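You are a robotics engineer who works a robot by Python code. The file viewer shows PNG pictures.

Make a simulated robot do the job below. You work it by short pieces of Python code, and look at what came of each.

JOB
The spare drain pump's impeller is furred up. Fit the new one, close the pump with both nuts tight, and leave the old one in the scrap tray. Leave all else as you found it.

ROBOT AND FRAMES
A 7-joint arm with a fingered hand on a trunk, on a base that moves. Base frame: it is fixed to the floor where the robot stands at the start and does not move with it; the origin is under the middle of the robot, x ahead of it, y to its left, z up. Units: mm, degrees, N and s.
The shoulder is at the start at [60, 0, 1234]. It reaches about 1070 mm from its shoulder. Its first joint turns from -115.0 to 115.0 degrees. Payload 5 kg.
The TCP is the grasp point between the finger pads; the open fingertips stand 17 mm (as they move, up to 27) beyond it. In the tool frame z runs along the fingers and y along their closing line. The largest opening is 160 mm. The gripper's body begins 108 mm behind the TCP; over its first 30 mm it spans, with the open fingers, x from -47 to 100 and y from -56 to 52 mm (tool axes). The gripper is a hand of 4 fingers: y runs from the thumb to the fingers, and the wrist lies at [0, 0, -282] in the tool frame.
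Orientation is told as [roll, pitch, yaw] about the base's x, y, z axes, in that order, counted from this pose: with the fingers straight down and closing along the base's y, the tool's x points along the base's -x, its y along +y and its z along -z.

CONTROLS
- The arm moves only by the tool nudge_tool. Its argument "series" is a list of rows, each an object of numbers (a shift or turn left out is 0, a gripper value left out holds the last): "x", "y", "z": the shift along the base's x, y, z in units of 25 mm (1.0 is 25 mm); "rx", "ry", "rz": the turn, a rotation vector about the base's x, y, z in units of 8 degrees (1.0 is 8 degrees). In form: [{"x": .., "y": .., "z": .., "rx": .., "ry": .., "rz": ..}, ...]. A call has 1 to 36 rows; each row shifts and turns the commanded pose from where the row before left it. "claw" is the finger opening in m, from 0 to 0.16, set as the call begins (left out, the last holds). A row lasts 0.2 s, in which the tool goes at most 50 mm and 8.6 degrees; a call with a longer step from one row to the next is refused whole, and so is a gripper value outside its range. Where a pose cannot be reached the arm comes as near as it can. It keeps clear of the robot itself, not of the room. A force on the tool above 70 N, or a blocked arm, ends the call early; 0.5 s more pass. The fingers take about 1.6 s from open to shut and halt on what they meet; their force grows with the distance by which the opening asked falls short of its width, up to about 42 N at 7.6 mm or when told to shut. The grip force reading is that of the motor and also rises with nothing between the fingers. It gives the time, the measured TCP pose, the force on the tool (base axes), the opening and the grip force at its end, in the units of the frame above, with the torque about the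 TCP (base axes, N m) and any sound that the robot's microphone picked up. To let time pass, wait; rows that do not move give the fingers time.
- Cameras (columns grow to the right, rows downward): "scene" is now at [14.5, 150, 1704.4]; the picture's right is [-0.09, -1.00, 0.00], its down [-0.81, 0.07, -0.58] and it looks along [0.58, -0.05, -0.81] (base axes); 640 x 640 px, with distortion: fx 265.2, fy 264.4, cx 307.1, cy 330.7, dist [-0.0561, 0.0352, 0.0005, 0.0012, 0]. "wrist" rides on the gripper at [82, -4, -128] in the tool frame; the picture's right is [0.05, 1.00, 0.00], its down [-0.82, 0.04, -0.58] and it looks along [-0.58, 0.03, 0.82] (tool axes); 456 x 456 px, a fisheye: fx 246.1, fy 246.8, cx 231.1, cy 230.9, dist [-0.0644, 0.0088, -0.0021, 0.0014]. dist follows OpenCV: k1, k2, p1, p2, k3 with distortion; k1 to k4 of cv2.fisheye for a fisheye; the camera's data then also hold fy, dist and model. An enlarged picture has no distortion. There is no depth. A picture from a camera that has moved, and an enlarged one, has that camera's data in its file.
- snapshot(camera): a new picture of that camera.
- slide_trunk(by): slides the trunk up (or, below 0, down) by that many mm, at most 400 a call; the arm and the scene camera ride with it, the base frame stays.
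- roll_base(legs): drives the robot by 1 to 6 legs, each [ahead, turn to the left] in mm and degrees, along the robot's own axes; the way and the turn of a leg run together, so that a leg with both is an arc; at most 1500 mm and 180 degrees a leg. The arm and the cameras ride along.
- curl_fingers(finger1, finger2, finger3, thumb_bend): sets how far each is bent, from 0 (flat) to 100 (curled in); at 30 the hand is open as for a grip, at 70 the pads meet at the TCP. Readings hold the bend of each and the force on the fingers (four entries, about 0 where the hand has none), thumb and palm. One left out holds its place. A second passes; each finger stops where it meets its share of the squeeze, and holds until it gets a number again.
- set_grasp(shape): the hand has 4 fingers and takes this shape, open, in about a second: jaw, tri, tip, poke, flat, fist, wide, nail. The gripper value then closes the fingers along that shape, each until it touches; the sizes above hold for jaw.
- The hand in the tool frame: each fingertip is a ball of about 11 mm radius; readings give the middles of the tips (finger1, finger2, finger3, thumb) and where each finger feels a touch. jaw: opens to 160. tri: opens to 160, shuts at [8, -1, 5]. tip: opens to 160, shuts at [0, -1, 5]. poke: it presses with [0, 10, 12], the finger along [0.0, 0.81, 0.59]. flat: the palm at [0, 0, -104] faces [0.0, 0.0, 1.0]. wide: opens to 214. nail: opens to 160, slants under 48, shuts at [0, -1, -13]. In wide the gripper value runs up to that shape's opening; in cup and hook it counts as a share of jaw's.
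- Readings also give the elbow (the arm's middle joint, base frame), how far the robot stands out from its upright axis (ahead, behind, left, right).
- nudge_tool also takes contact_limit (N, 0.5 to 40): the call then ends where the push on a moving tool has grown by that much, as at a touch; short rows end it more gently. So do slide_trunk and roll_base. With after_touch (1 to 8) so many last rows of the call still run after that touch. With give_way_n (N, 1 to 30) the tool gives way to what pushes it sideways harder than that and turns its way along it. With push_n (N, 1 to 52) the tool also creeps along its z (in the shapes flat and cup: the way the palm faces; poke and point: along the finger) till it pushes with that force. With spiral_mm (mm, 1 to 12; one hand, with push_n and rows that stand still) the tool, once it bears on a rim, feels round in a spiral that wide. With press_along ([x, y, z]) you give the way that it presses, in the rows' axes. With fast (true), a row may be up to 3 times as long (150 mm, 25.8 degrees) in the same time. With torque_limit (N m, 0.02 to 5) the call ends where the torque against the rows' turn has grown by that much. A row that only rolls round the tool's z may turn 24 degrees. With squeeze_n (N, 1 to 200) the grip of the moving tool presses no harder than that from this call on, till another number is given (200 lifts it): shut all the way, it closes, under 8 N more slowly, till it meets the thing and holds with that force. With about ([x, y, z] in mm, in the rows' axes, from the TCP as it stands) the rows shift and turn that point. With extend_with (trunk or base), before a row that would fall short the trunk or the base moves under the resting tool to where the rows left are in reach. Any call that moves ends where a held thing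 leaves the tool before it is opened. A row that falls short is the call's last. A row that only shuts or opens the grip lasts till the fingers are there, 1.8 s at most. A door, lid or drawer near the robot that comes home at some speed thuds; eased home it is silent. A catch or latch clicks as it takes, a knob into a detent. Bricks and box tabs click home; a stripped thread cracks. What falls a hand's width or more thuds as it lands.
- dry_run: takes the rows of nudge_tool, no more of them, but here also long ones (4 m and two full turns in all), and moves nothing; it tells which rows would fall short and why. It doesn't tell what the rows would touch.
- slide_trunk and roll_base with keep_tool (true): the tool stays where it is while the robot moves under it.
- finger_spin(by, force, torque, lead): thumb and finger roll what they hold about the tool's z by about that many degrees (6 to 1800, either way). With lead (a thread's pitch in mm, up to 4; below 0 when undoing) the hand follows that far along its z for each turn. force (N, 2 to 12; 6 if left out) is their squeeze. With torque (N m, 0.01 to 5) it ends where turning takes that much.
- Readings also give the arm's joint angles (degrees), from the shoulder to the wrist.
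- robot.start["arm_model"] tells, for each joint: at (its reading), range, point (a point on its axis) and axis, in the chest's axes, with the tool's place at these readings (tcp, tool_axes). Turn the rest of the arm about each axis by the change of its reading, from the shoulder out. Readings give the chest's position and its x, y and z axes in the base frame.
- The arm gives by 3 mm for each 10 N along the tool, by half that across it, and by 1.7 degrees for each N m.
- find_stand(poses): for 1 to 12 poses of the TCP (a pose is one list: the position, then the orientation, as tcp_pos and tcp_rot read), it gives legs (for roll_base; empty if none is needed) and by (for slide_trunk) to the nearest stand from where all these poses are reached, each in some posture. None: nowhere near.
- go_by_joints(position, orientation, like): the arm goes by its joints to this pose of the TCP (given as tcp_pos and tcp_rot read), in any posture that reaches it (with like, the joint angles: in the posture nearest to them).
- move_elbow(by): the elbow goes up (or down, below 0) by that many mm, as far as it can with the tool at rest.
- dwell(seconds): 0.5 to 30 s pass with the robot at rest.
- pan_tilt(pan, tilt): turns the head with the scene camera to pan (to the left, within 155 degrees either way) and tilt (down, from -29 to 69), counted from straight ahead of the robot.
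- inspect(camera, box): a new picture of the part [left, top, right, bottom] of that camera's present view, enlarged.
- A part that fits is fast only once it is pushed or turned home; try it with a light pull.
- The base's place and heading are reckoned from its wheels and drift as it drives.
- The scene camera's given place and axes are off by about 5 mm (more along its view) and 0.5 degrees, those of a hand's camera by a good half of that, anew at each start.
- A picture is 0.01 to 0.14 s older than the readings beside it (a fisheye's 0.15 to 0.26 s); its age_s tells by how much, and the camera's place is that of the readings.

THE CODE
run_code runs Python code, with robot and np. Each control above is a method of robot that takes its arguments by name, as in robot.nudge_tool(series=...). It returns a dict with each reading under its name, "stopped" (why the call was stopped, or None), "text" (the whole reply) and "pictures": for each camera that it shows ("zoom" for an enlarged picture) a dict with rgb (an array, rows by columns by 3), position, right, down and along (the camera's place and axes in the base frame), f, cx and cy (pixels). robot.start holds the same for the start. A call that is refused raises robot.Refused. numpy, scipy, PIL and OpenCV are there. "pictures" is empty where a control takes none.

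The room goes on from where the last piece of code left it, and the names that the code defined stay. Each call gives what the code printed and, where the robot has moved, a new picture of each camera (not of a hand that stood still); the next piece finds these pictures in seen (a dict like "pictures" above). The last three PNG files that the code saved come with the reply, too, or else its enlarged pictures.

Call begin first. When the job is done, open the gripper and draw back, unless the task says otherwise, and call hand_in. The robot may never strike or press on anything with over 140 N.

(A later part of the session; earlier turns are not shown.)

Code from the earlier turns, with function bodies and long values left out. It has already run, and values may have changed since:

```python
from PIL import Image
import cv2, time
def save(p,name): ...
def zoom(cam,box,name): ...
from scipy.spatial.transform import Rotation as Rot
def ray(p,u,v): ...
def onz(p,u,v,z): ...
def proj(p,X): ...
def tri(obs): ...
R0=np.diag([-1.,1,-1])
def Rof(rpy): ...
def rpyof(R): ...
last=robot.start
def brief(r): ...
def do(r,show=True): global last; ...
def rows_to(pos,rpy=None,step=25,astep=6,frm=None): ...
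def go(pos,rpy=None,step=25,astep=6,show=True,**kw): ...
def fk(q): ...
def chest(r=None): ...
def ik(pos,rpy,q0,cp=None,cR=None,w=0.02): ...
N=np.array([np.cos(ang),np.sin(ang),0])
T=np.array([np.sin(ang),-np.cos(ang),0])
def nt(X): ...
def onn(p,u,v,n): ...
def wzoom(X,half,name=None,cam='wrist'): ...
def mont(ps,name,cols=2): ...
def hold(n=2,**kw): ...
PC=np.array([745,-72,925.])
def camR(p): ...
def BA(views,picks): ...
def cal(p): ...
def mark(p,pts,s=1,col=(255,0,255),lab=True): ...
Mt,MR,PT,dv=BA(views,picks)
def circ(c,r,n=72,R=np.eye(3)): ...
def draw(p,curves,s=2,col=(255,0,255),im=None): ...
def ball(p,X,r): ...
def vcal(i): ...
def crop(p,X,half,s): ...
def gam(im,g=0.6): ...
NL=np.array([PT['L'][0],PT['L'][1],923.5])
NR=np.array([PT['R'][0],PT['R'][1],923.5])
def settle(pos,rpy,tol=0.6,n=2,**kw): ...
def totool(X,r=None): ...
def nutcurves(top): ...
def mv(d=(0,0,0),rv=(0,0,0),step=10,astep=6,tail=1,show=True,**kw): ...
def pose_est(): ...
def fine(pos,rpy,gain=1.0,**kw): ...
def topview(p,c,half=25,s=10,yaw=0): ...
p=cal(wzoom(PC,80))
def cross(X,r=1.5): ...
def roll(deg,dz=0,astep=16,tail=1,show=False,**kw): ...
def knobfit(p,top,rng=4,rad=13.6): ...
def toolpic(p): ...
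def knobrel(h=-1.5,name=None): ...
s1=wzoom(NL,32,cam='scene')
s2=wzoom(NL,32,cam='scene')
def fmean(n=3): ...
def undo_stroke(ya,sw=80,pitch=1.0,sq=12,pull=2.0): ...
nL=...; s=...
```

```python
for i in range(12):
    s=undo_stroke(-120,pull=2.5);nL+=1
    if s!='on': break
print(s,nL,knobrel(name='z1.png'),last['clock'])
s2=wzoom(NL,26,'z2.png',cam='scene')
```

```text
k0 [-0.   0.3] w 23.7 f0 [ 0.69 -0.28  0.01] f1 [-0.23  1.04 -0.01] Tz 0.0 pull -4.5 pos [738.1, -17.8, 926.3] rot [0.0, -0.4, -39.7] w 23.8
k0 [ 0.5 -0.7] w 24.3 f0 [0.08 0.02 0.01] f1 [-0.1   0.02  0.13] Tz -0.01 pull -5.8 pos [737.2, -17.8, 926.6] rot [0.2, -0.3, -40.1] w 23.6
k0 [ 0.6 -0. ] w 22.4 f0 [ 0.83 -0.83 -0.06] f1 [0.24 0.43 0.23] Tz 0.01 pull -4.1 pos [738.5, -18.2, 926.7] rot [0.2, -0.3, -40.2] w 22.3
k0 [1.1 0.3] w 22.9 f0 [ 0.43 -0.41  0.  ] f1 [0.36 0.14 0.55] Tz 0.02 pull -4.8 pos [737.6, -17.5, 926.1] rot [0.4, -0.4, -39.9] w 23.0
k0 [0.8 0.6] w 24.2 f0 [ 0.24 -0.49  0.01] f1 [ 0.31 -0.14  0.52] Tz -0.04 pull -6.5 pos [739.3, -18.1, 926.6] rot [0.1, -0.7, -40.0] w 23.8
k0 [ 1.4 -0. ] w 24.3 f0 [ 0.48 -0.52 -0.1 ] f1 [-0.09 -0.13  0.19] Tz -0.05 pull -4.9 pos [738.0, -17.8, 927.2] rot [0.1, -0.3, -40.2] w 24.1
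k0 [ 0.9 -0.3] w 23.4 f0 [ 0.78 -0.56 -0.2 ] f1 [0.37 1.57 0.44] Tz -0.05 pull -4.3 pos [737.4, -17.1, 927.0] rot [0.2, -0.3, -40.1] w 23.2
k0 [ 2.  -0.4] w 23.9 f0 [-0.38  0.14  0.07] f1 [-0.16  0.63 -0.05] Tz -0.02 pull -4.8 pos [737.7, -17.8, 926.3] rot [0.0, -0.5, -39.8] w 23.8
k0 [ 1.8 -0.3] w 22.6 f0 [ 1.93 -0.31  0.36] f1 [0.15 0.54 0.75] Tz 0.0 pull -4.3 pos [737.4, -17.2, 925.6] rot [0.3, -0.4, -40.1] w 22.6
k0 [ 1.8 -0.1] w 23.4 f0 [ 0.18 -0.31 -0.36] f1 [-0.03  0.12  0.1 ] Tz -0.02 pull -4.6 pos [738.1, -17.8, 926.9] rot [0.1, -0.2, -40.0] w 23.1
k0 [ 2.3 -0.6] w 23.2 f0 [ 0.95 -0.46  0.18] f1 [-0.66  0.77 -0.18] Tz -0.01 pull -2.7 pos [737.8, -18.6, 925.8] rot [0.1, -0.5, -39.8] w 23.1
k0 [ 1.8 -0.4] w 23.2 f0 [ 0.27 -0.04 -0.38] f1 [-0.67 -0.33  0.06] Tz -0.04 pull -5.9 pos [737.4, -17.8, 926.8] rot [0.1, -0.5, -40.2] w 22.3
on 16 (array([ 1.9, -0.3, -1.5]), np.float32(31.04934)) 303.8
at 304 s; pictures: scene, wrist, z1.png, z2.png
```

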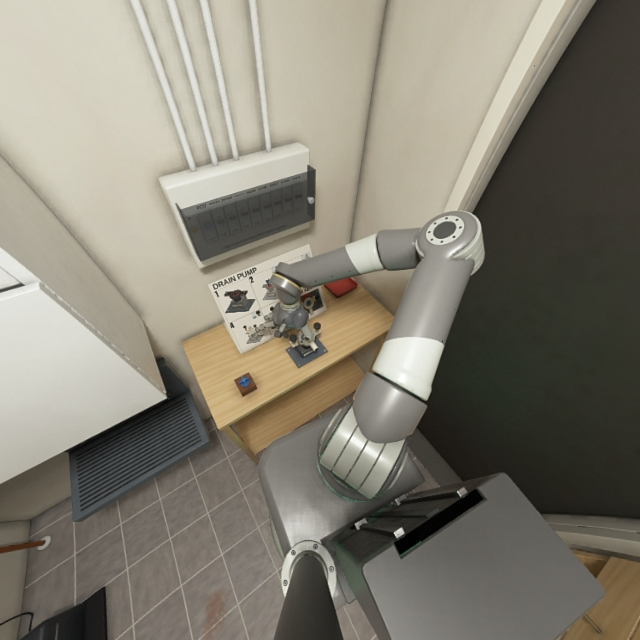

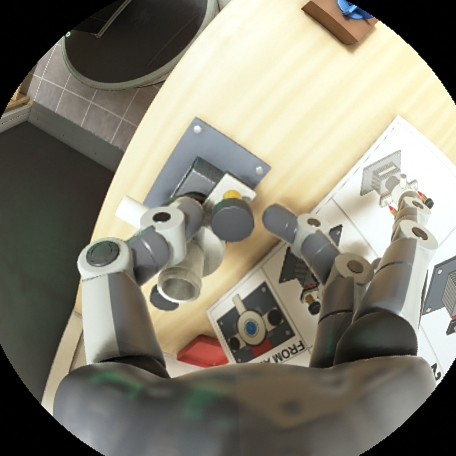

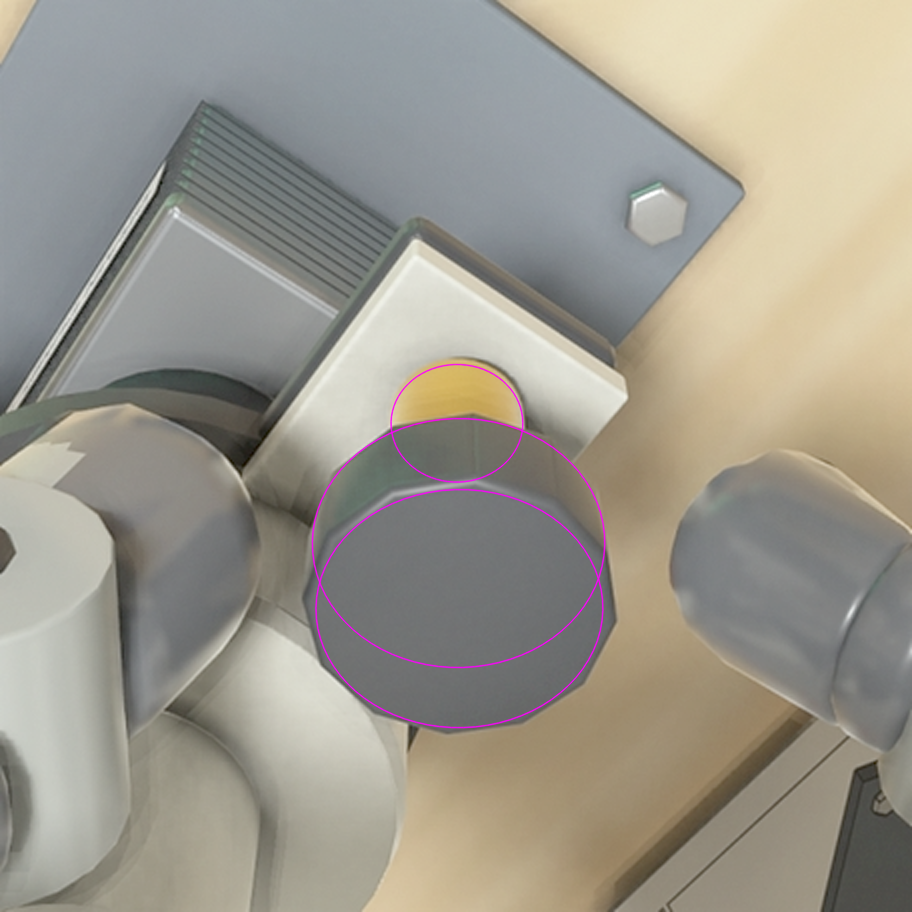

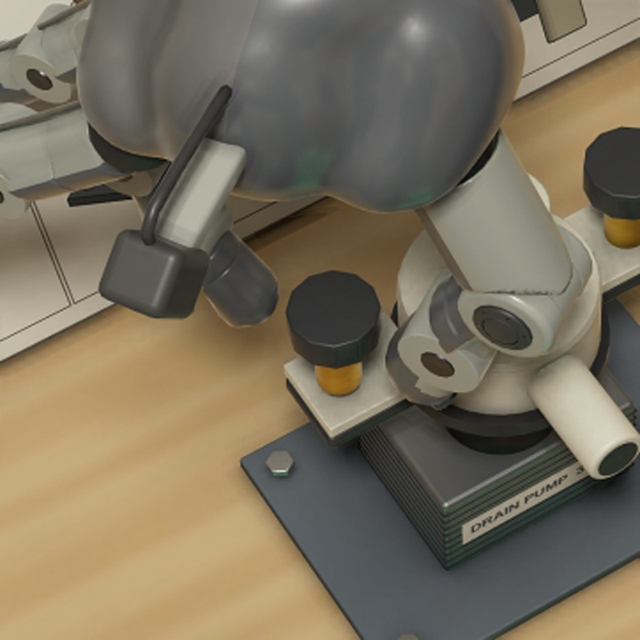

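```python
def undo_stroke(ya,sw=80,sq=12,pull=2.5):
    roll(ya-last['tcp_rot'][2],astep=20,claw=0.038)
    k0,sc0=knobrel()
    if k0[0]>0.8 and sc0>20: mv([0,0,min(k0[0]/0.66,3)],show=False)
    r=do(robot.nudge_tool(series=[{}],claw=0.0,squeeze_n=sq),False);f0=fmean(2);w=last['grip_width']
    r=roll(sw,astep=12,tail=2);f1=np.array(r['mean force']);t1=r['wrist_torque'][2]
    if r['stopped']: print('STOP',r['stopped']);return 'stop'
    r=mv([0,0,pull],tail=3,show=False);f2=np.array(r['mean force'])
    print(f"k0 {k0[:2]} w {w} f0 {f0} f1 {f1} Tz {t1} pull {f2[2]:.1f} pos {last['tcp_pos']} rot {last['tcp_rot']} w {last['grip_width']}")
    if f2[2]>-1.6: return 'free?'
    mv([0,0,-pull],tail=0,show=False)
    do(robot.nudge_tool(series=[{}],claw=0.038),False)
    return 'on'
for i in range(14):
    s=undo_stroke(-120);nL+=1
    if s!='on': break
print(s,nL,knobrel(name='z1.png'),last['clock'])
s2=wzoom(NL,26,'z2.png',cam='scene')
```

```text
k0 [ 2.6 -0. ] w 21.4 f0 [ 1.02 -0.46  0.23] f1 [0.13 0.32 0.66] Tz -0.02 pull -5.4 pos [737.7, -17.6, 929.8] rot [0.3, -0.1, -40.0] w 21.0
k0 [ 0.4 -0.4] w 23.0 f0 [ 0.8  -0.79  0.05] f1 [0.   1.73 0.4 ] Tz 0.0 pull -5.3 pos [737.8, -17.8, 929.3] rot [0.0, -0.5, -40.1] w 23.0
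k0 [ 1.  -0.6] w 22.5 f0 [ 0.28  0.02 -0.01] f1 [-0.21  1.03  0.31] Tz -0.03 pull -6.4 pos [737.8, -17.0, 931.0] rot [0.3, -0.3, -39.7] w 21.5
k0 [-0.7 -0.1] w 23.1 f0 [-0.03 -0.15  0.01] f1 [-0.52  0.11  0.03] Tz -0.04 pull -4.5 pos [738.2, -17.5, 931.4] rot [0.1, -0.4, -40.0] w 23.5
k0 [-0.2 -0.2] w 23.3 f0 [-0.48 -0.14 -0.46] f1 [-0.11  0.68  0.42] Tz -0.02 pull -6.6 pos [737.7, -17.6, 931.4] rot [0.3, -0.4, -40.2] w 23.5
k0 [-0.  -0.4] w 22.1 f0 [-0.48  0.54  0.12] f1 [0.14 0.51 0.49] Tz -0.02 pull -0.2 pos [738.5, -19.4, 931.9] rot [0.0, -0.3, -39.9] w 22.1
free? 22 (array([ 0.2, -0.2, -1.5]), np.float32(33.6498)) 353.3
at 353 s; pictures: scene, wrist, z1.png, z2.png
```

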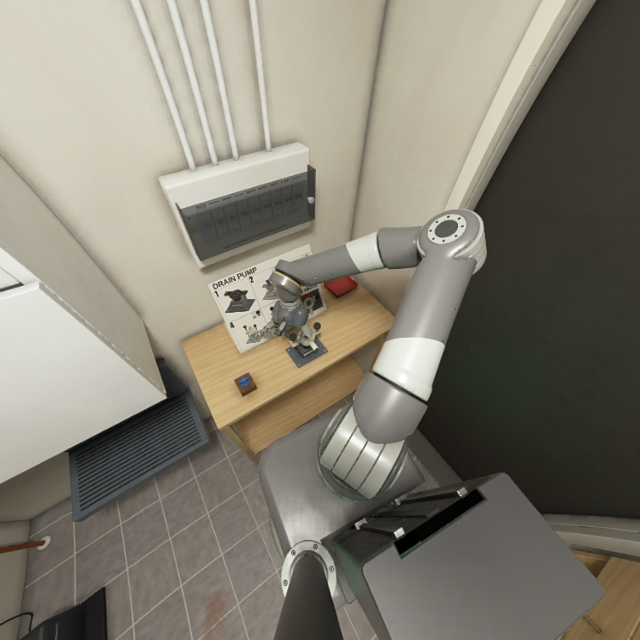

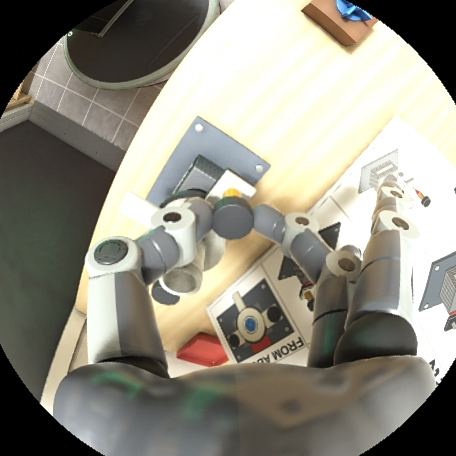

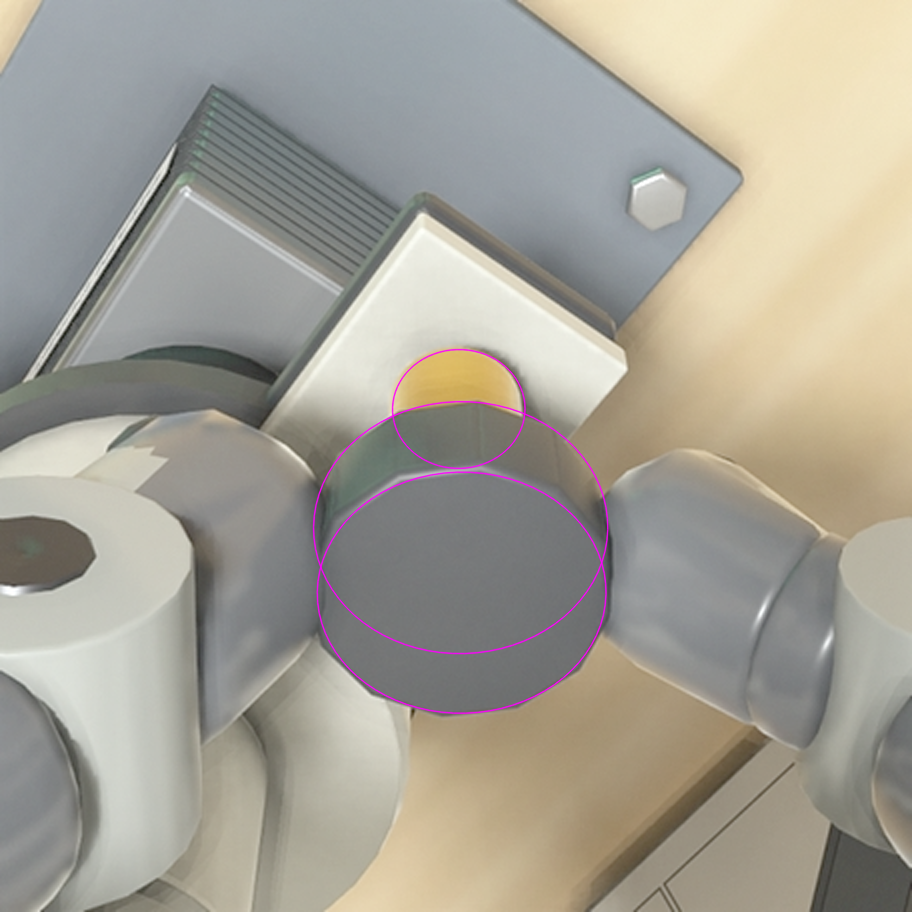

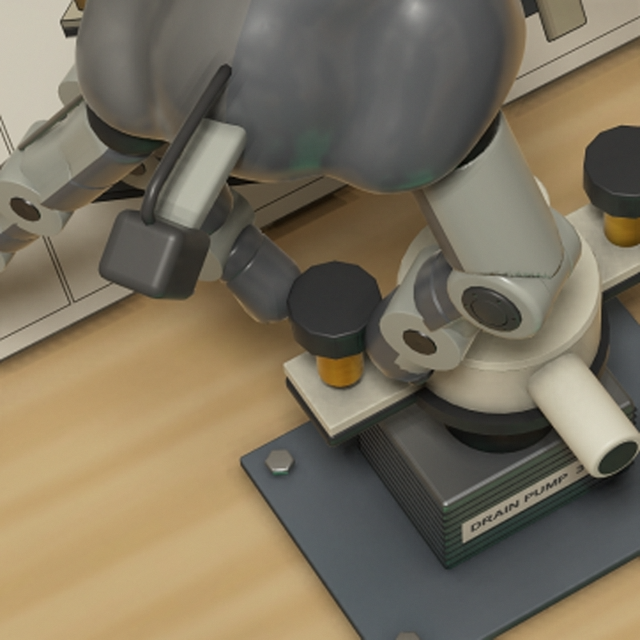

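```python
def B(n,t,z): return n*N+t*T+np.array([0,0,z])
zL_free=last['tcp_pos'][2]
mv([0,0,12],step=3,contact_limit=4)
print(knobrel())
ka=wzoom(NL,60);sa=wzoom(NL-[0,0,20],20,cam='scene')
mv([0,0,25],step=8)
roll(-33,astep=8)
spotL=B(660,150,838)
go([spotL[0],spotL[1],965],[0,0,-73],step=15)
fine(spotL+[0,0,20],[0,0,-73],contact_limit=3)
print(knobrel(name='z1.png'))
sb=wzoom(NL-[0,0,20],20,cam='scene');sc=wzoom(spotL,24,cam='scene')
mont([sa,sb],'z2.png');save(sc,'z3.png')
```

```text
t 354.5 pos [738.6, -18.0, 943.7] rot [0.0, -0.3, -39.9] F [-0.2, 0.2, 0.0] T [0.01, -0.03, 0.02] w 22.1 gf 12.2 stop None
(array([ 0.3, -0.2, -1.5]), np.float32(32.519783))
t 355.8 pos [738.3, -17.4, 969.1] rot [0.0, -0.3, -39.9] F [-0.3, 0.2, 0.4] T [-0.02, 0.0, 0.03] w 22.1 gf 12.1 stop None
t 359.3 pos [675.5, 53.3, 965.4] rot [0.3, -0.1, -73.0] F [-0.3, 0.9, -0.4] T [-0.02, -0.03, -0.01] w 22.1 gf 12.0 stop None
t 364.2 pos [673.9, 53.0, 856.5] rot [-0.1, 0.3, -72.9] F [0.4, 0.9, 0.4] T [-0.06, 0.04, 0.03] w 22.1 gf 12.0 stop None
(array([ 0.2, -0.2, -1.5]), np.float32(37.140038))
at 364 s; pictures: scene, wrist, z1.png, z2.png, z3.png
```

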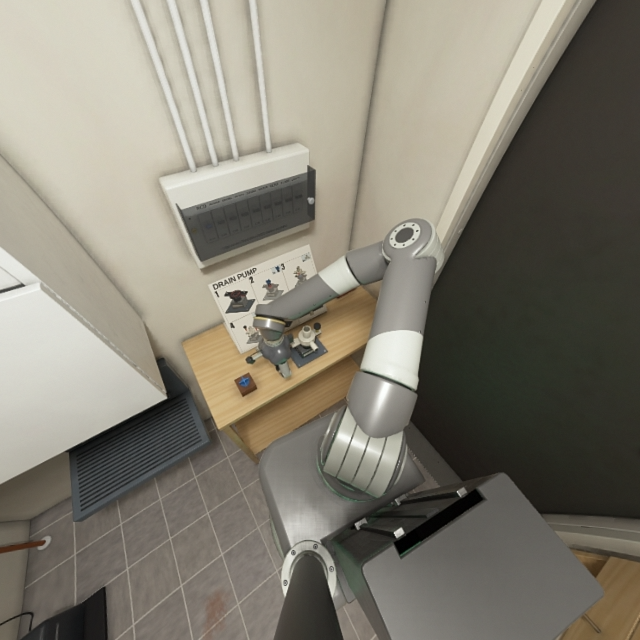

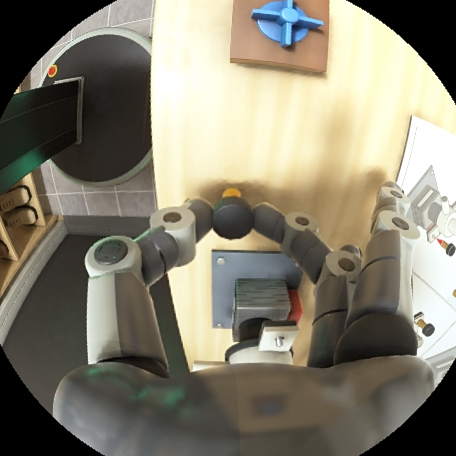

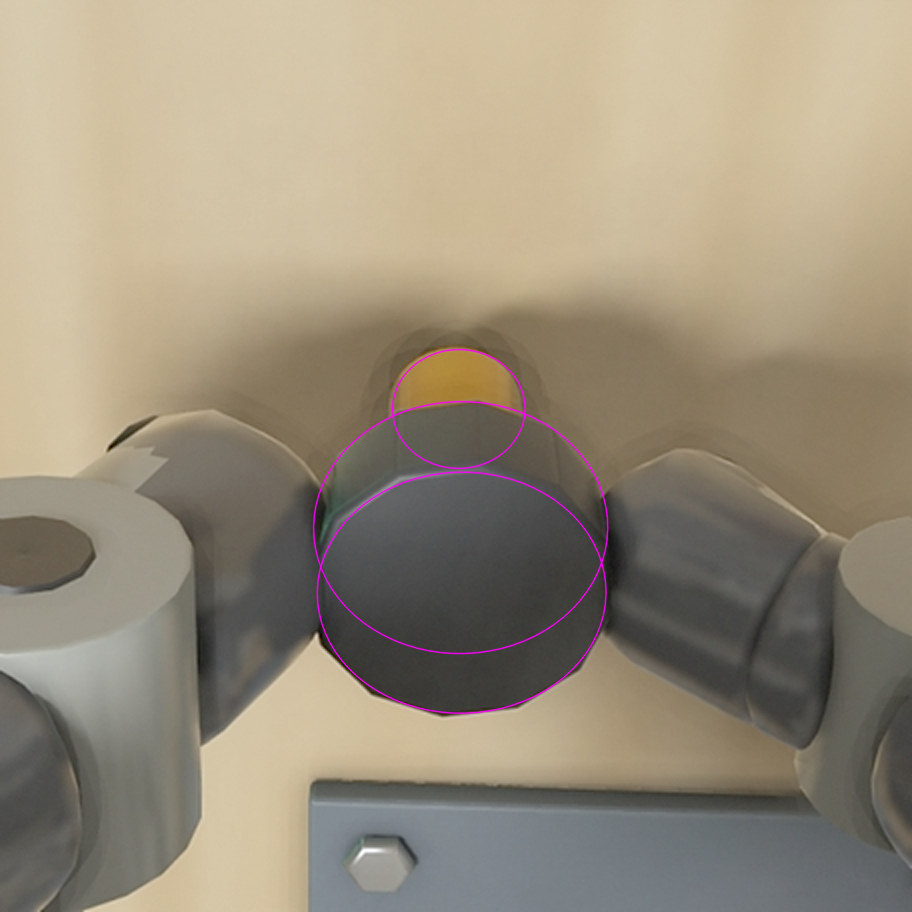

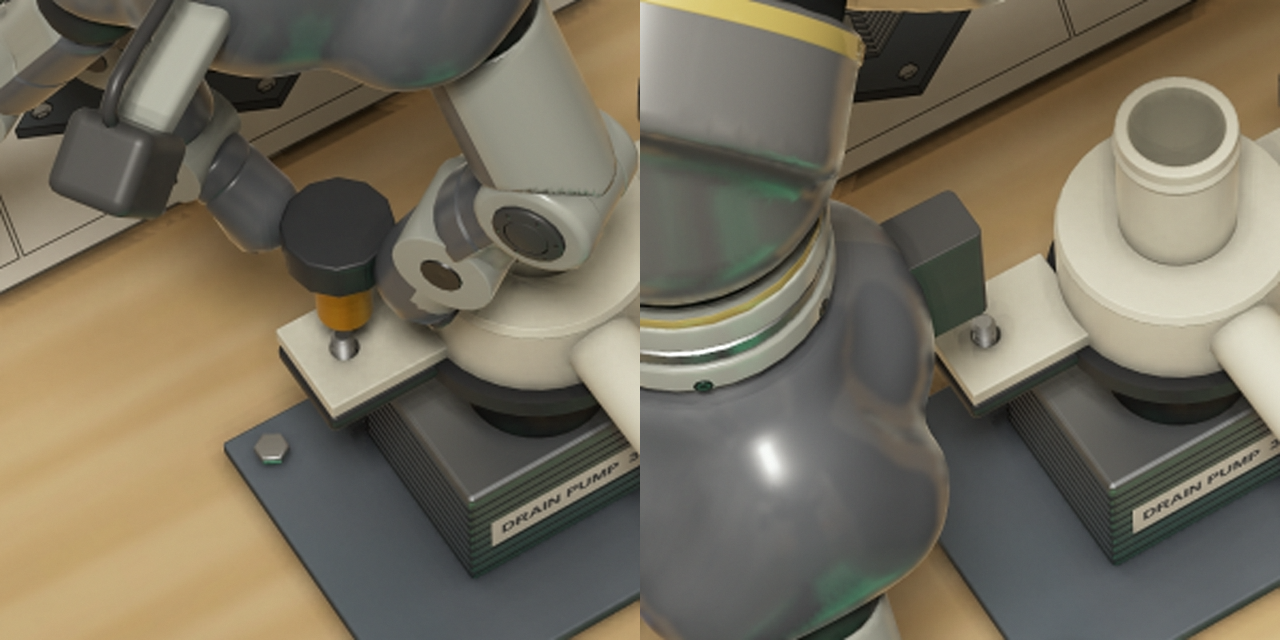

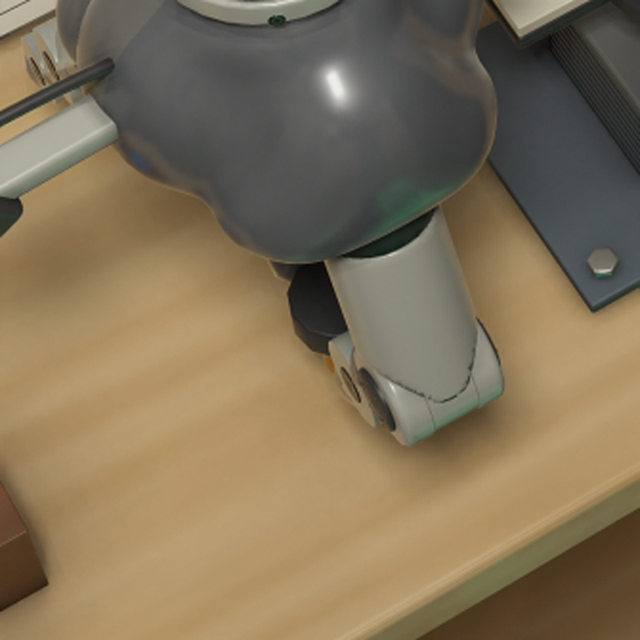

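```python
def touch_down(maxd,lim=2.0,step=1.0):
    n=int(np.ceil(maxd/step))
    r=do(robot.nudge_tool(series=[dict(z=-step/25)]*min(n,36),contact_limit=lim))
    f=fmean(3);print('mean f',f,'pos',last['tcp_pos']);return f
f=touch_down(26)
print(knobrel(),last['finger forces'],last['touch'])
```

```text
t 369.8 pos [674.1, 52.9, 835.8] rot [-0.2, 0.3, -72.9] F [0.1, 0.1, 1.3] T [-0.03, -0.01, 0.0] w 22.3 gf 11.3 stop stopped in row 25: the force on the tool changed by as much as was asked; the commanded pose now lies on the row's line, as far along as the tool got
mean f [-0.07 -0.17  0.44] pos [674.1, 52.9, 835.8]
(array([ 0.6, -0.5, -1.5]), np.float32(30.536139)) [0.0, 11.8, 0.0, 0.0, 11.9, 0.0] [None, [0.6, 12.8, 5.9], None, [-0.3, -14.3, 4.7]]
at 371 s; pictures: scene, wrist, 363_zoom.png
```

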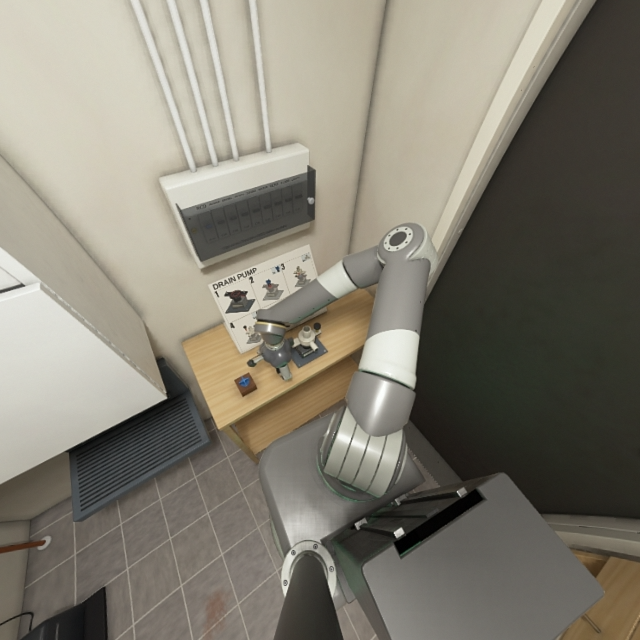

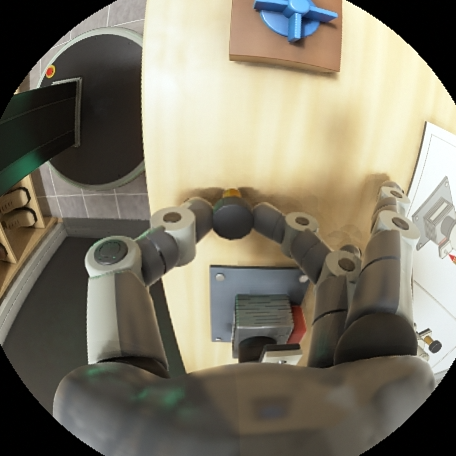

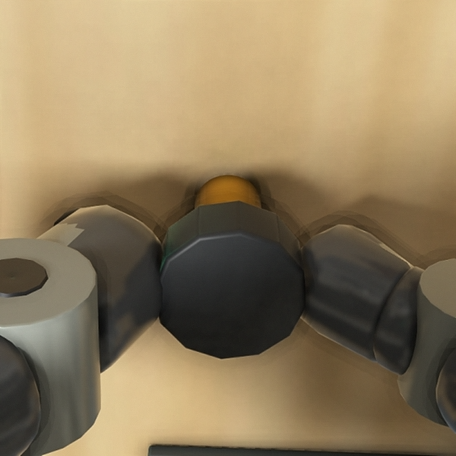

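```python
hold(3,squeeze_n=2);brief(last)
hold(4,claw=0.044);brief(last)
hold(3)
k,sc=knobrel(name='z1.png');t,R=pose_est()
parkL=t+R@R0@k;print(k,sc,'parkL top',parkL,t)
mv([0,0,40],step=8);mv([0,0,110],step=25)
s=wzoom(parkL,24,'z2.png',cam='scene')
```

```text
t 371.6 pos [674.0, 52.9, 836.2] rot [-0.2, 0.3, -72.9] F [-0.5, -0.4, 2.0] T [-0.03, -0.03, 0.0] w 22.2 gf 2.5 stop None
t 373.3 pos [674.1, 52.9, 835.6] rot [-0.2, 0.3, -72.9] F [0.5, 0.6, 0.5] T [0.04, -0.03, 0.01] w 42.6 gf 0.0 stop None
[ 0.2 -0.6 -1.5] 35.63896 parkL top [672.97  52.72 833.84] [673.49  53.08 835.34]
t 375.4 pos [673.8, 52.2, 875.3] rot [-0.1, 0.3, -72.9] F [0.7, 0.7, 0.6] T [-0.04, -0.03, 0.01] w 42.7 gf 0.0 stop None
t 376.8 pos [674.0, 53.2, 985.7] rot [-0.1, 0.3, -72.9] F [0.8, -0.3, -0.2] T [-0.02, -0.01, -0.04] w 42.7 gf 0.0 stop None
at 377 s; pictures: scene, wrist, z1.png, z2.png
```

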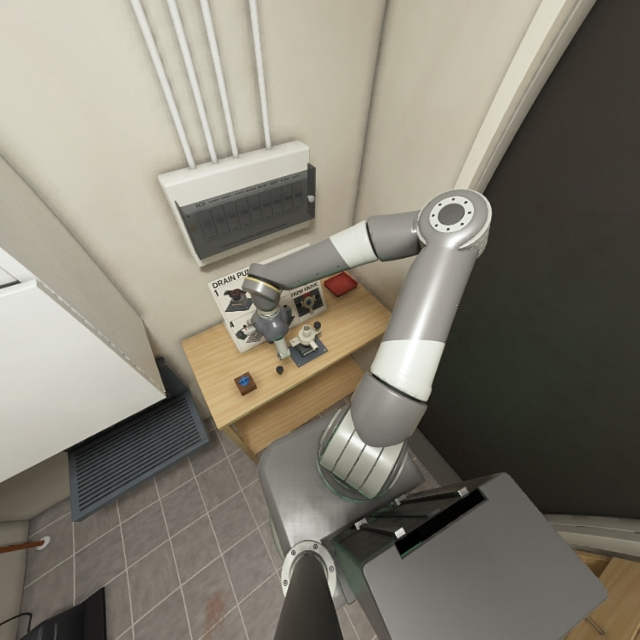

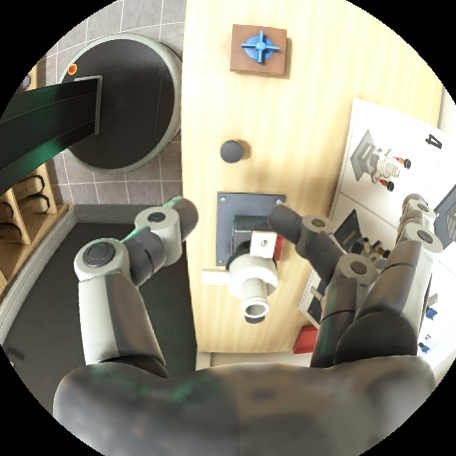

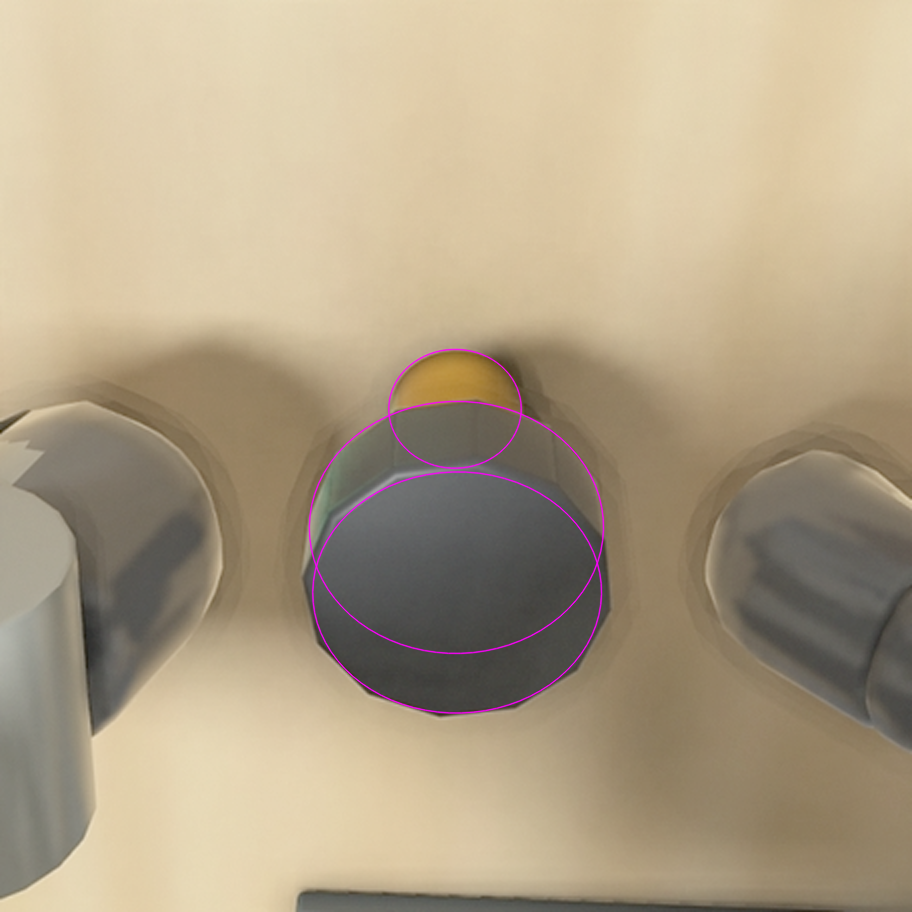

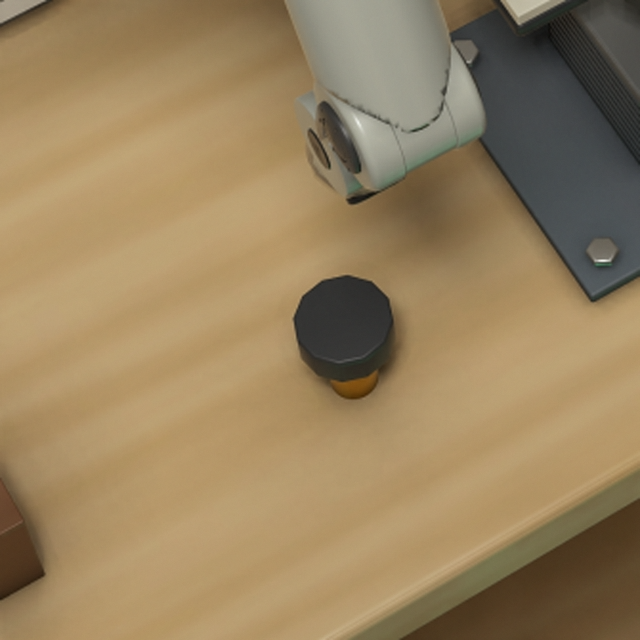

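```python
imp_v=[cal(wzoom([655,180,840],45))]
go([NR[0],NR[1],1000],[0,0,-63],step=25,claw=0.046)
fine([NR[0],NR[1],950],[0,0,-63],contact_limit=4);fine([NR[0],NR[1],925.5],[0,0,-63],contact_limit=4)
offs=[]
def offbase(k): return Rot.from_euler('z',last['tcp_rot'][2],degrees=True).apply([k[0],k[1],0])
k,sc=knobrel();offs.append(offbase(k));print(k,sc)
roll(40,show=True,astep=8,contact_limit=4);k,sc=knobrel(name='z1.png');offs.append(offbase(k));print(k,sc,last['finger forces'])
roll(-80,show=True,astep=8,contact_limit=4);k,sc=knobrel(name='z2.png');offs.append(offbase(k));print(k,sc,last['finger forces'])
print(np.array(offs));save(imp_v[0],'z3.png')
```

```text
t 378.9 pos [768.2, -117.9, 1000.5] rot [0.1, -0.1, -63.0] F [-0.1, 0.4, 0.5] T [0.01, 0.03, -0.01] w 43.5 gf 0.1 stop None
t 381.4 pos [769.7, -116.2, 949.9] rot [-0.1, -0.1, -63.2] F [-0.4, 0.1, -0.3] T [-0.02, 0.0, 0.01] w 43.5 gf 0.1 stop None
t 382.7 pos [768.5, -118.7, 924.7] rot [-0.1, -0.1, -63.2] F [-0.7, 0.0, 0.4] T [0.01, 0.01, 0.01] w 43.5 gf 0.0 stop None
[-1.8  0.7 -1.5] 50.61297
t 384.2 pos [768.5, -118.6, 924.6] rot [0.2, -0.1, -22.7] F [-0.5, -0.8, 0.3] T [-0.01, -0.01, -0.03] w 43.5 gf 0.1 stop None
[ 0.1  1.5 -1.5] 55.764206 [0.0, 0.0, 0.1, 0.0, 0.1, 0.1]
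t 386.7 pos [768.7, -118.4, 924.7] rot [-0.1, -0.2, -103.0] F [-0.1, -0.7, -0.8] T [-0.01, 0.0, -0.01] w 43.5 gf 0.0 stop None
[-0.5  0.1 -1.5] 51.225155 [0.0, 0.0, 0.1, 0.0, 0.0, 0.0]
[[-0.19  1.92  0.  ]
 [ 0.67  1.35  0.  ]
 [ 0.21  0.46  0.  ]]
at 387 s; pictures: scene, wrist, z1.png, z2.png, z3.png
```

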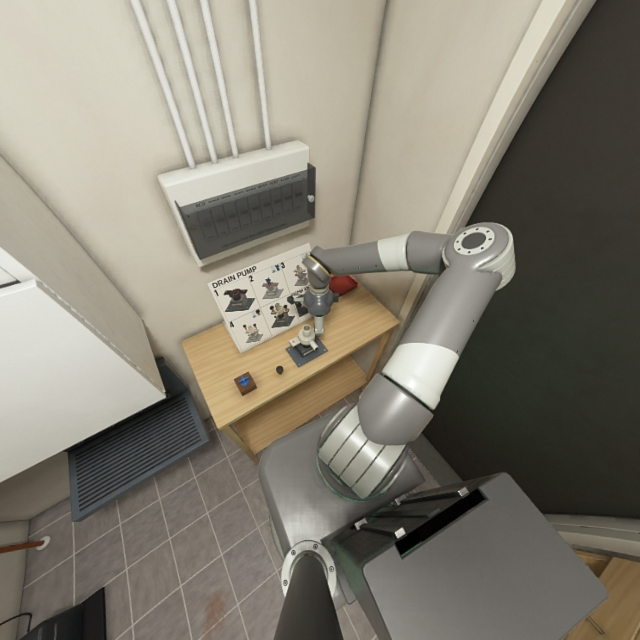

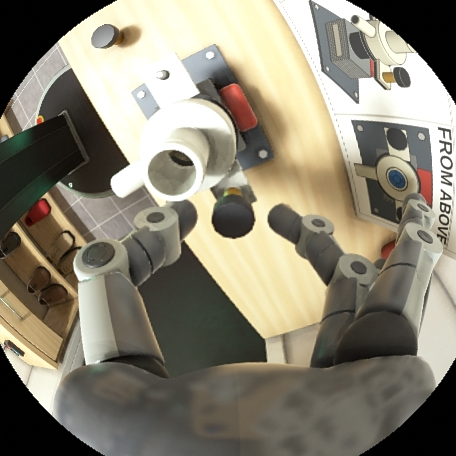

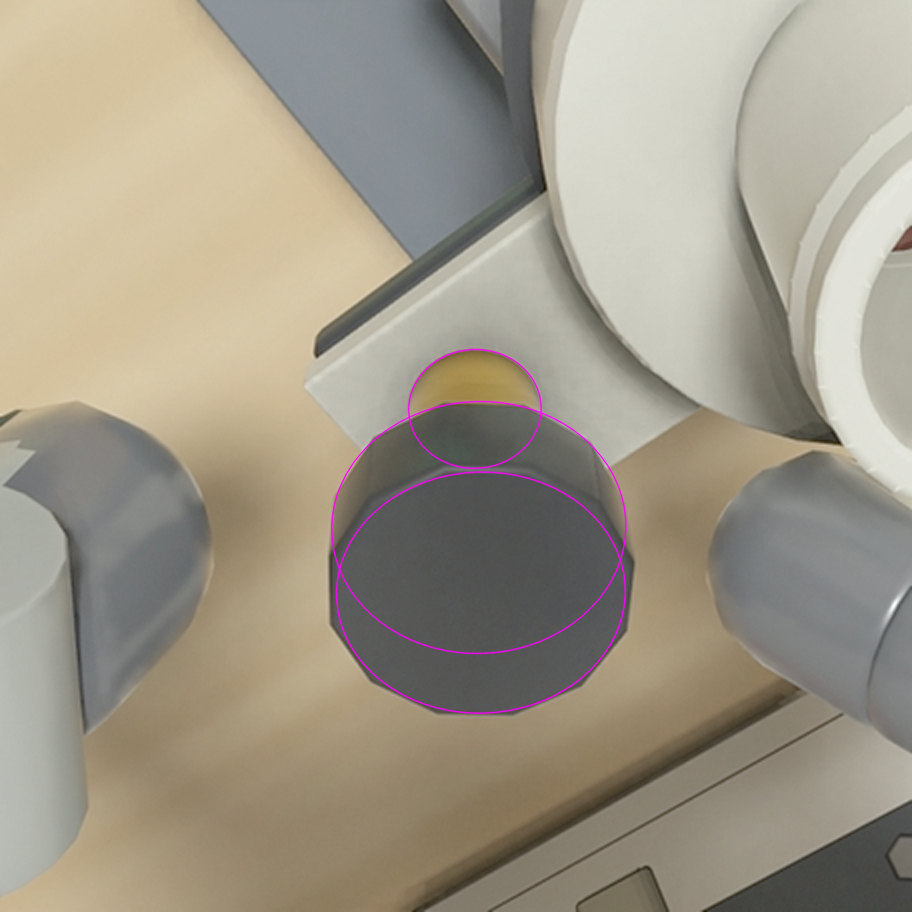

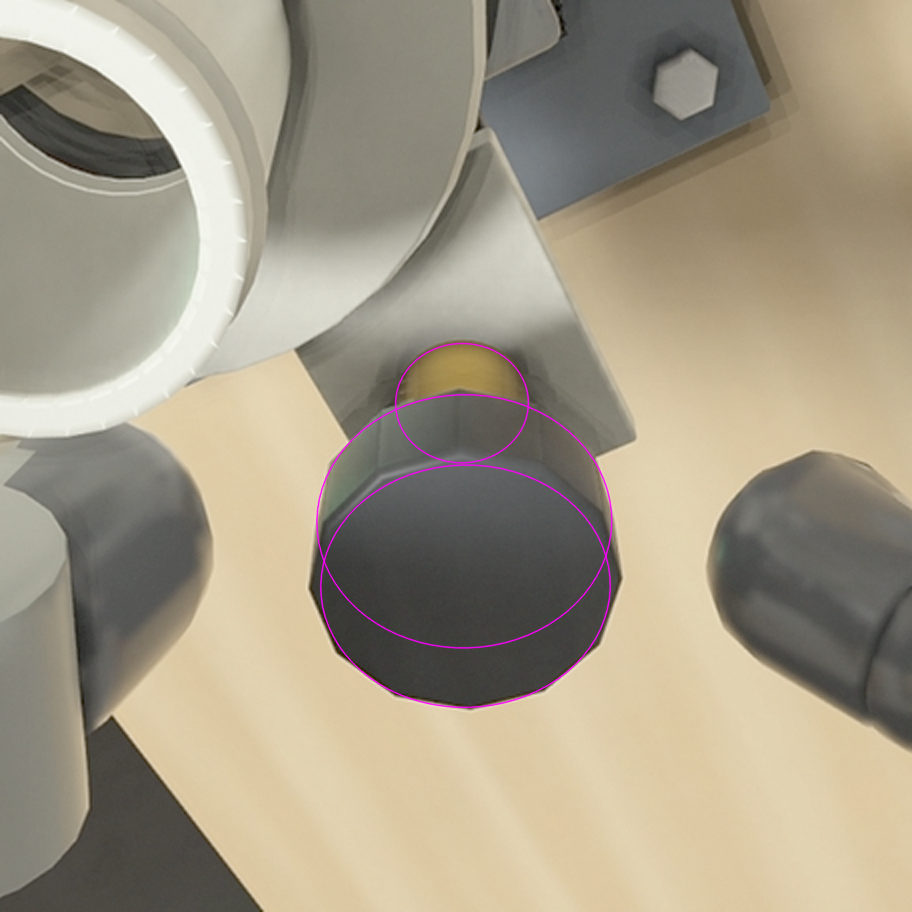

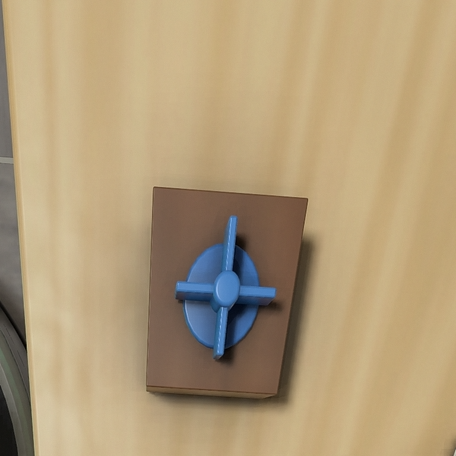

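```python
mv([0.3,1.2,0],show=False)
roll(10)
def tq(n=4):
    v=[]
    for i in range(n):
        r=hold(1);v.append(r['wrist_torque'][2])
    return np.mean(v)
t0=tq(6);print('zero',t0)
do(robot.nudge_tool(series=[{}],claw=0.0,squeeze_n=25));print('grip',tq(6),fmean())
kR0=robot.inspect(camera='wrist',box=[172,146,292,266])['pictures']['zoom']
a=0
for d in [2,2,3,3,5,5,10,10,10,10,-10,-10,-10,-10,-5,-5,-5,-5]:
    roll(d,astep=3);a+=d
    t=tq(4);print(a,round(t,3),last['tcp_rot'][2],last['contact_force'])
    if abs(t)>0.35: break
kR1=robot.inspect(camera='wrist',box=[172,146,292,266])['pictures']['zoom']
mont([gam(kR0['rgb']),gam(kR1['rgb'])],'z1.png')
```

```text
zero -2.8912057932946783e-19
t 390.8 pos [769.8, -118.1, 924.4] rot [0.0, -0.2, -92.9] F [-1.1, -0.5, 0.0] T [0.01, 0.0, -0.03] w 21.4 gf 24.9 stop None
grip -0.016666666666666666 [-0.92  0.01  0.13]
2 -0.04 -91.0 [-1.5, -1.8, 0.5]
4 -0.032 -89.1 [-2.5, -0.3, -0.2]
7 -0.03 -86.1 [-1.1, -0.5, -2.5]
10 -0.04 -83.1 [-1.6, 0.8, -0.4]
15 -0.03 -77.8 [-1.3, 0.9, -0.5]
20 -0.04 -73.3 [-1.6, -0.6, -0.2]
30 -0.028 -62.9 [-1.4, -0.9, -0.2]
40 -0.008 -53.0 [-1.1, -0.4, -0.6]
50 -0.018 -42.9 [-1.2, 0.1, -1.0]
60 -0.003 -33.1 [-1.8, 0.5, -1.0]
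50 0.025 -42.7 [-1.8, 0.5, 0.1]
40 0.02 -52.6 [-0.9, 0.0, 0.0]
30 0.022 -62.8 [2.8, -0.1, -0.3]
20 0.028 -72.9 [-0.8, -0.4, 0.5]
15 0.032 -77.7 [2.7, -1.2, 0.3]
10 0.03 -82.8 [2.0, -0.7, 0.7]
5 -0.005 -87.9 [2.4, -1.8, -0.2]
0 0.048 -92.7 [2.7, -0.5, -0.9]
at 433 s; pictures: scene, wrist, z1.png
```

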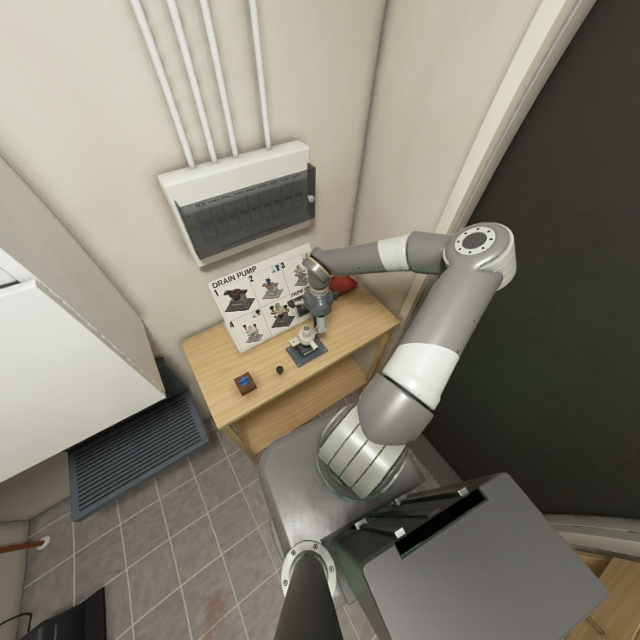

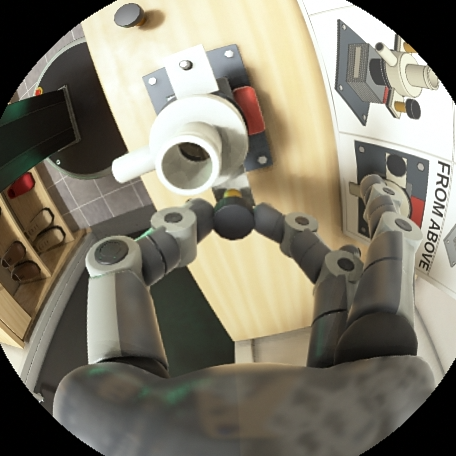

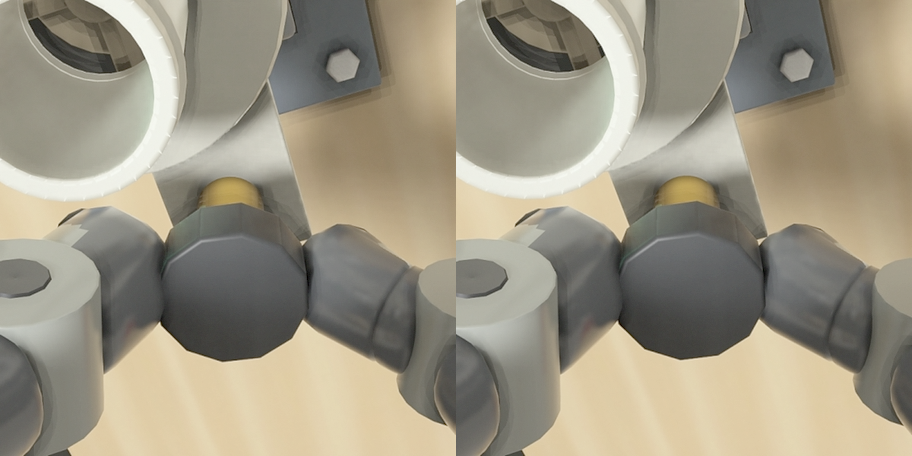

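```python
roll(70,astep=10)
do(robot.nudge_tool(series=[{}],claw=0.038),False)
nR=0
for i in range(26):
    s=undo_stroke(-103);nR+=1
    if s!='on': break
print(s,nR,knobrel(name='z1.png'),last['clock'])
```

```text
k0 [0.7 0.1] w 23.7 f0 [-0.62  0.06  0.16] f1 [-2.85  0.7  -0.02] Tz -0.01 pull -6.2 pos [769.3, -117.1, 924.0] rot [0.2, 0.0, -22.5] w 23.6
k0 [0.7 0.4] w 23.6 f0 [-0.35  0.   -0.15] f1 [-0.13 -0.38  0.1 ] Tz 0.01 pull -5.4 pos [769.9, -116.9, 925.1] rot [0.0, -0.1, -23.2] w 23.3
k0 [ 0.5 -0.2] w 23.5 f0 [0.39 0.15 0.18] f1 [-1.13 -0.07 -0.15] Tz 0.0 pull -3.4 pos [768.7, -117.3, 924.8] rot [0.1, -0.1, -23.3] w 23.3
k0 [1.5 0.3] w 22.9 f0 [ 0.41 -0.03  0.18] f1 [-0.44  0.06 -0.4 ] Tz -0.04 pull -3.6 pos [768.6, -117.4, 927.0] rot [0.1, -0.2, -23.0] w 22.8
k0 [0.1 0.7] w 22.4 f0 [ 1.13 -0.13  0.21] f1 [-0.23  0.04  0.08] Tz -0.02 pull -5.1 pos [769.6, -117.9, 927.7] rot [0.0, -0.3, -22.9] w 21.9
k0 [-0.   0.2] w 23.9 f0 [0.02 0.34 0.01] f1 [-0.45 -0.03  0.1 ] Tz -0.03 pull -6.3 pos [769.1, -118.3, 927.7] rot [0.0, 0.0, -23.1] w 23.6
k0 [ 0.2 -0. ] w 23.1 f0 [ 0.78 -0.38 -0.2 ] f1 [-0.21  0.29  0.53] Tz -0.01 pull -4.7 pos [769.3, -118.2, 927.4] rot [0.0, -0.3, -22.7] w 22.8
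k0 [ 0.1 -0. ] w 22.4 f0 [0.38 0.11 0.27] f1 [-0.11  0.   -0.02] Tz -0.02 pull -5.3 pos [769.5, -117.7, 927.6] rot [0.1, -0.1, -23.1] w 22.3
k0 [ 0.6 -0.1] w 22.8 f0 [0.59 0.25 0.18] f1 [-0.97  0.01  0.4 ] Tz -0.05 pull -4.8 pos [768.9, -115.8, 928.0] rot [-0.2, -0.3, -23.1] w 22.8
k0 [0. 0.] w 23.8 f0 [-0.36  0.01 -0.12] f1 [ 2.29 -0.87  0.  ] Tz -0.03 pull -6.5 pos [769.6, -116.5, 925.3] rot [-0.1, -0.4, -23.2] w 23.8
k0 [ 0.3 -0. ] w 23.3 f0 [-0.04  0.05 -0.04] f1 [-0.23  0.21  0.17] Tz 0.01 pull -6.1 pos [768.9, -117.1, 927.5] rot [0.2, -0.3, -22.9] w 22.9
k0 [ 1.2 -0.1] w 22.8 f0 [-0.04 -0.16 -0.31] f1 [ 0.23 -0.38  0.56] Tz -0.06 pull -4.9 pos [768.8, -116.9, 928.7] rot [0.1, -0.1, -23.2] w 22.7
k0 [0.2 0.2] w 22.5 f0 [ 0.15 -0.22  0.12] f1 [-0.68 -0.12 -0.15] Tz 0.01 pull -4.8 pos [770.0, -117.4, 929.1] rot [0.1, 0.1, -22.8] w 21.4
k0 [-0.  -0.2] w 23.7 f0 [-1.4   0.17 -0.2 ] f1 [ 0.19 -0.15  0.23] Tz -0.03 pull -4.5 pos [769.1, -117.0, 930.3] rot [0.1, -0.1, -23.0] w 23.1
k0 [ 0.3 -0. ] w 22.1 f0 [-1.42  0.12 -0.18] f1 [-0.22 -0.6   0.28] Tz 0.01 pull -4.5 pos [768.9, -116.7, 928.5] rot [0.1, -0.3, -23.0] w 21.8
k0 [0.8 0.2] w 24.4 f0 [ 1.57 -0.66 -0.19] f1 [0.31 2.48 0.5 ] Tz -0.04 pull -4.1 pos [769.4, -116.1, 928.9] rot [0.0, -0.3, -23.3] w 22.9
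k0 [ 0.4 -0.1] w 24.3 f0 [0.22 0.22 0.15] f1 [-0.6   0.25  0.52] Tz -0.05 pull -4.2 pos [769.1, -116.5, 929.4] rot [0.3, -0.3, -22.8] w 24.0
k0 [-0.2 -0. ] w 22.7 f0 [-0.03 -0.07 -0.26] f1 [-0.34  0.56  0.19] Tz -0.01 pull -4.7 pos [769.1, -117.2, 929.7] rot [-0.1, -0.2, -22.8] w 22.2
k0 [0.6 0.4] w 23.7 f0 [ 0.49 -0.08 -0.01] f1 [0.12 0.19 0.14] Tz -0.03 pull -6.4 pos [769.7, -118.5, 929.1] rot [0.2, -0.2, -23.4] w 23.4
k0 [0.5 0. ] w 24.1 f0 [0.22 0.15 0.02] f1 [-0.14  0.02  0.02] Tz 0.01 pull -6.8 pos [770.0, -118.3, 929.0] rot [0.1, -0.1, -22.8] w 24.1
k0 [ 0.7 -0.2] w 23.5 f0 [ 0.47  0.13 -0.13] f1 [-0.53 -0.02  0.46] Tz -0.04 pull -6.4 pos [769.7, -117.3, 929.1] rot [0.2, 0.0, -23.1] w 23.4
k0 [1. 0.] w 23.2 f0 [ 0.62 -0.35 -0.37] f1 [-0.18  0.43 -0.15] Tz -0.01 pull -0.1 pos [770.0, -117.2, 931.6] rot [-0.1, -0.1, -23.0] w 22.6
free? 22 (array([ 0.7, -0.2, -1.5]), np.float32(49.19618)) 620.8
at 621 s; pictures: scene, wrist, z1.png
```

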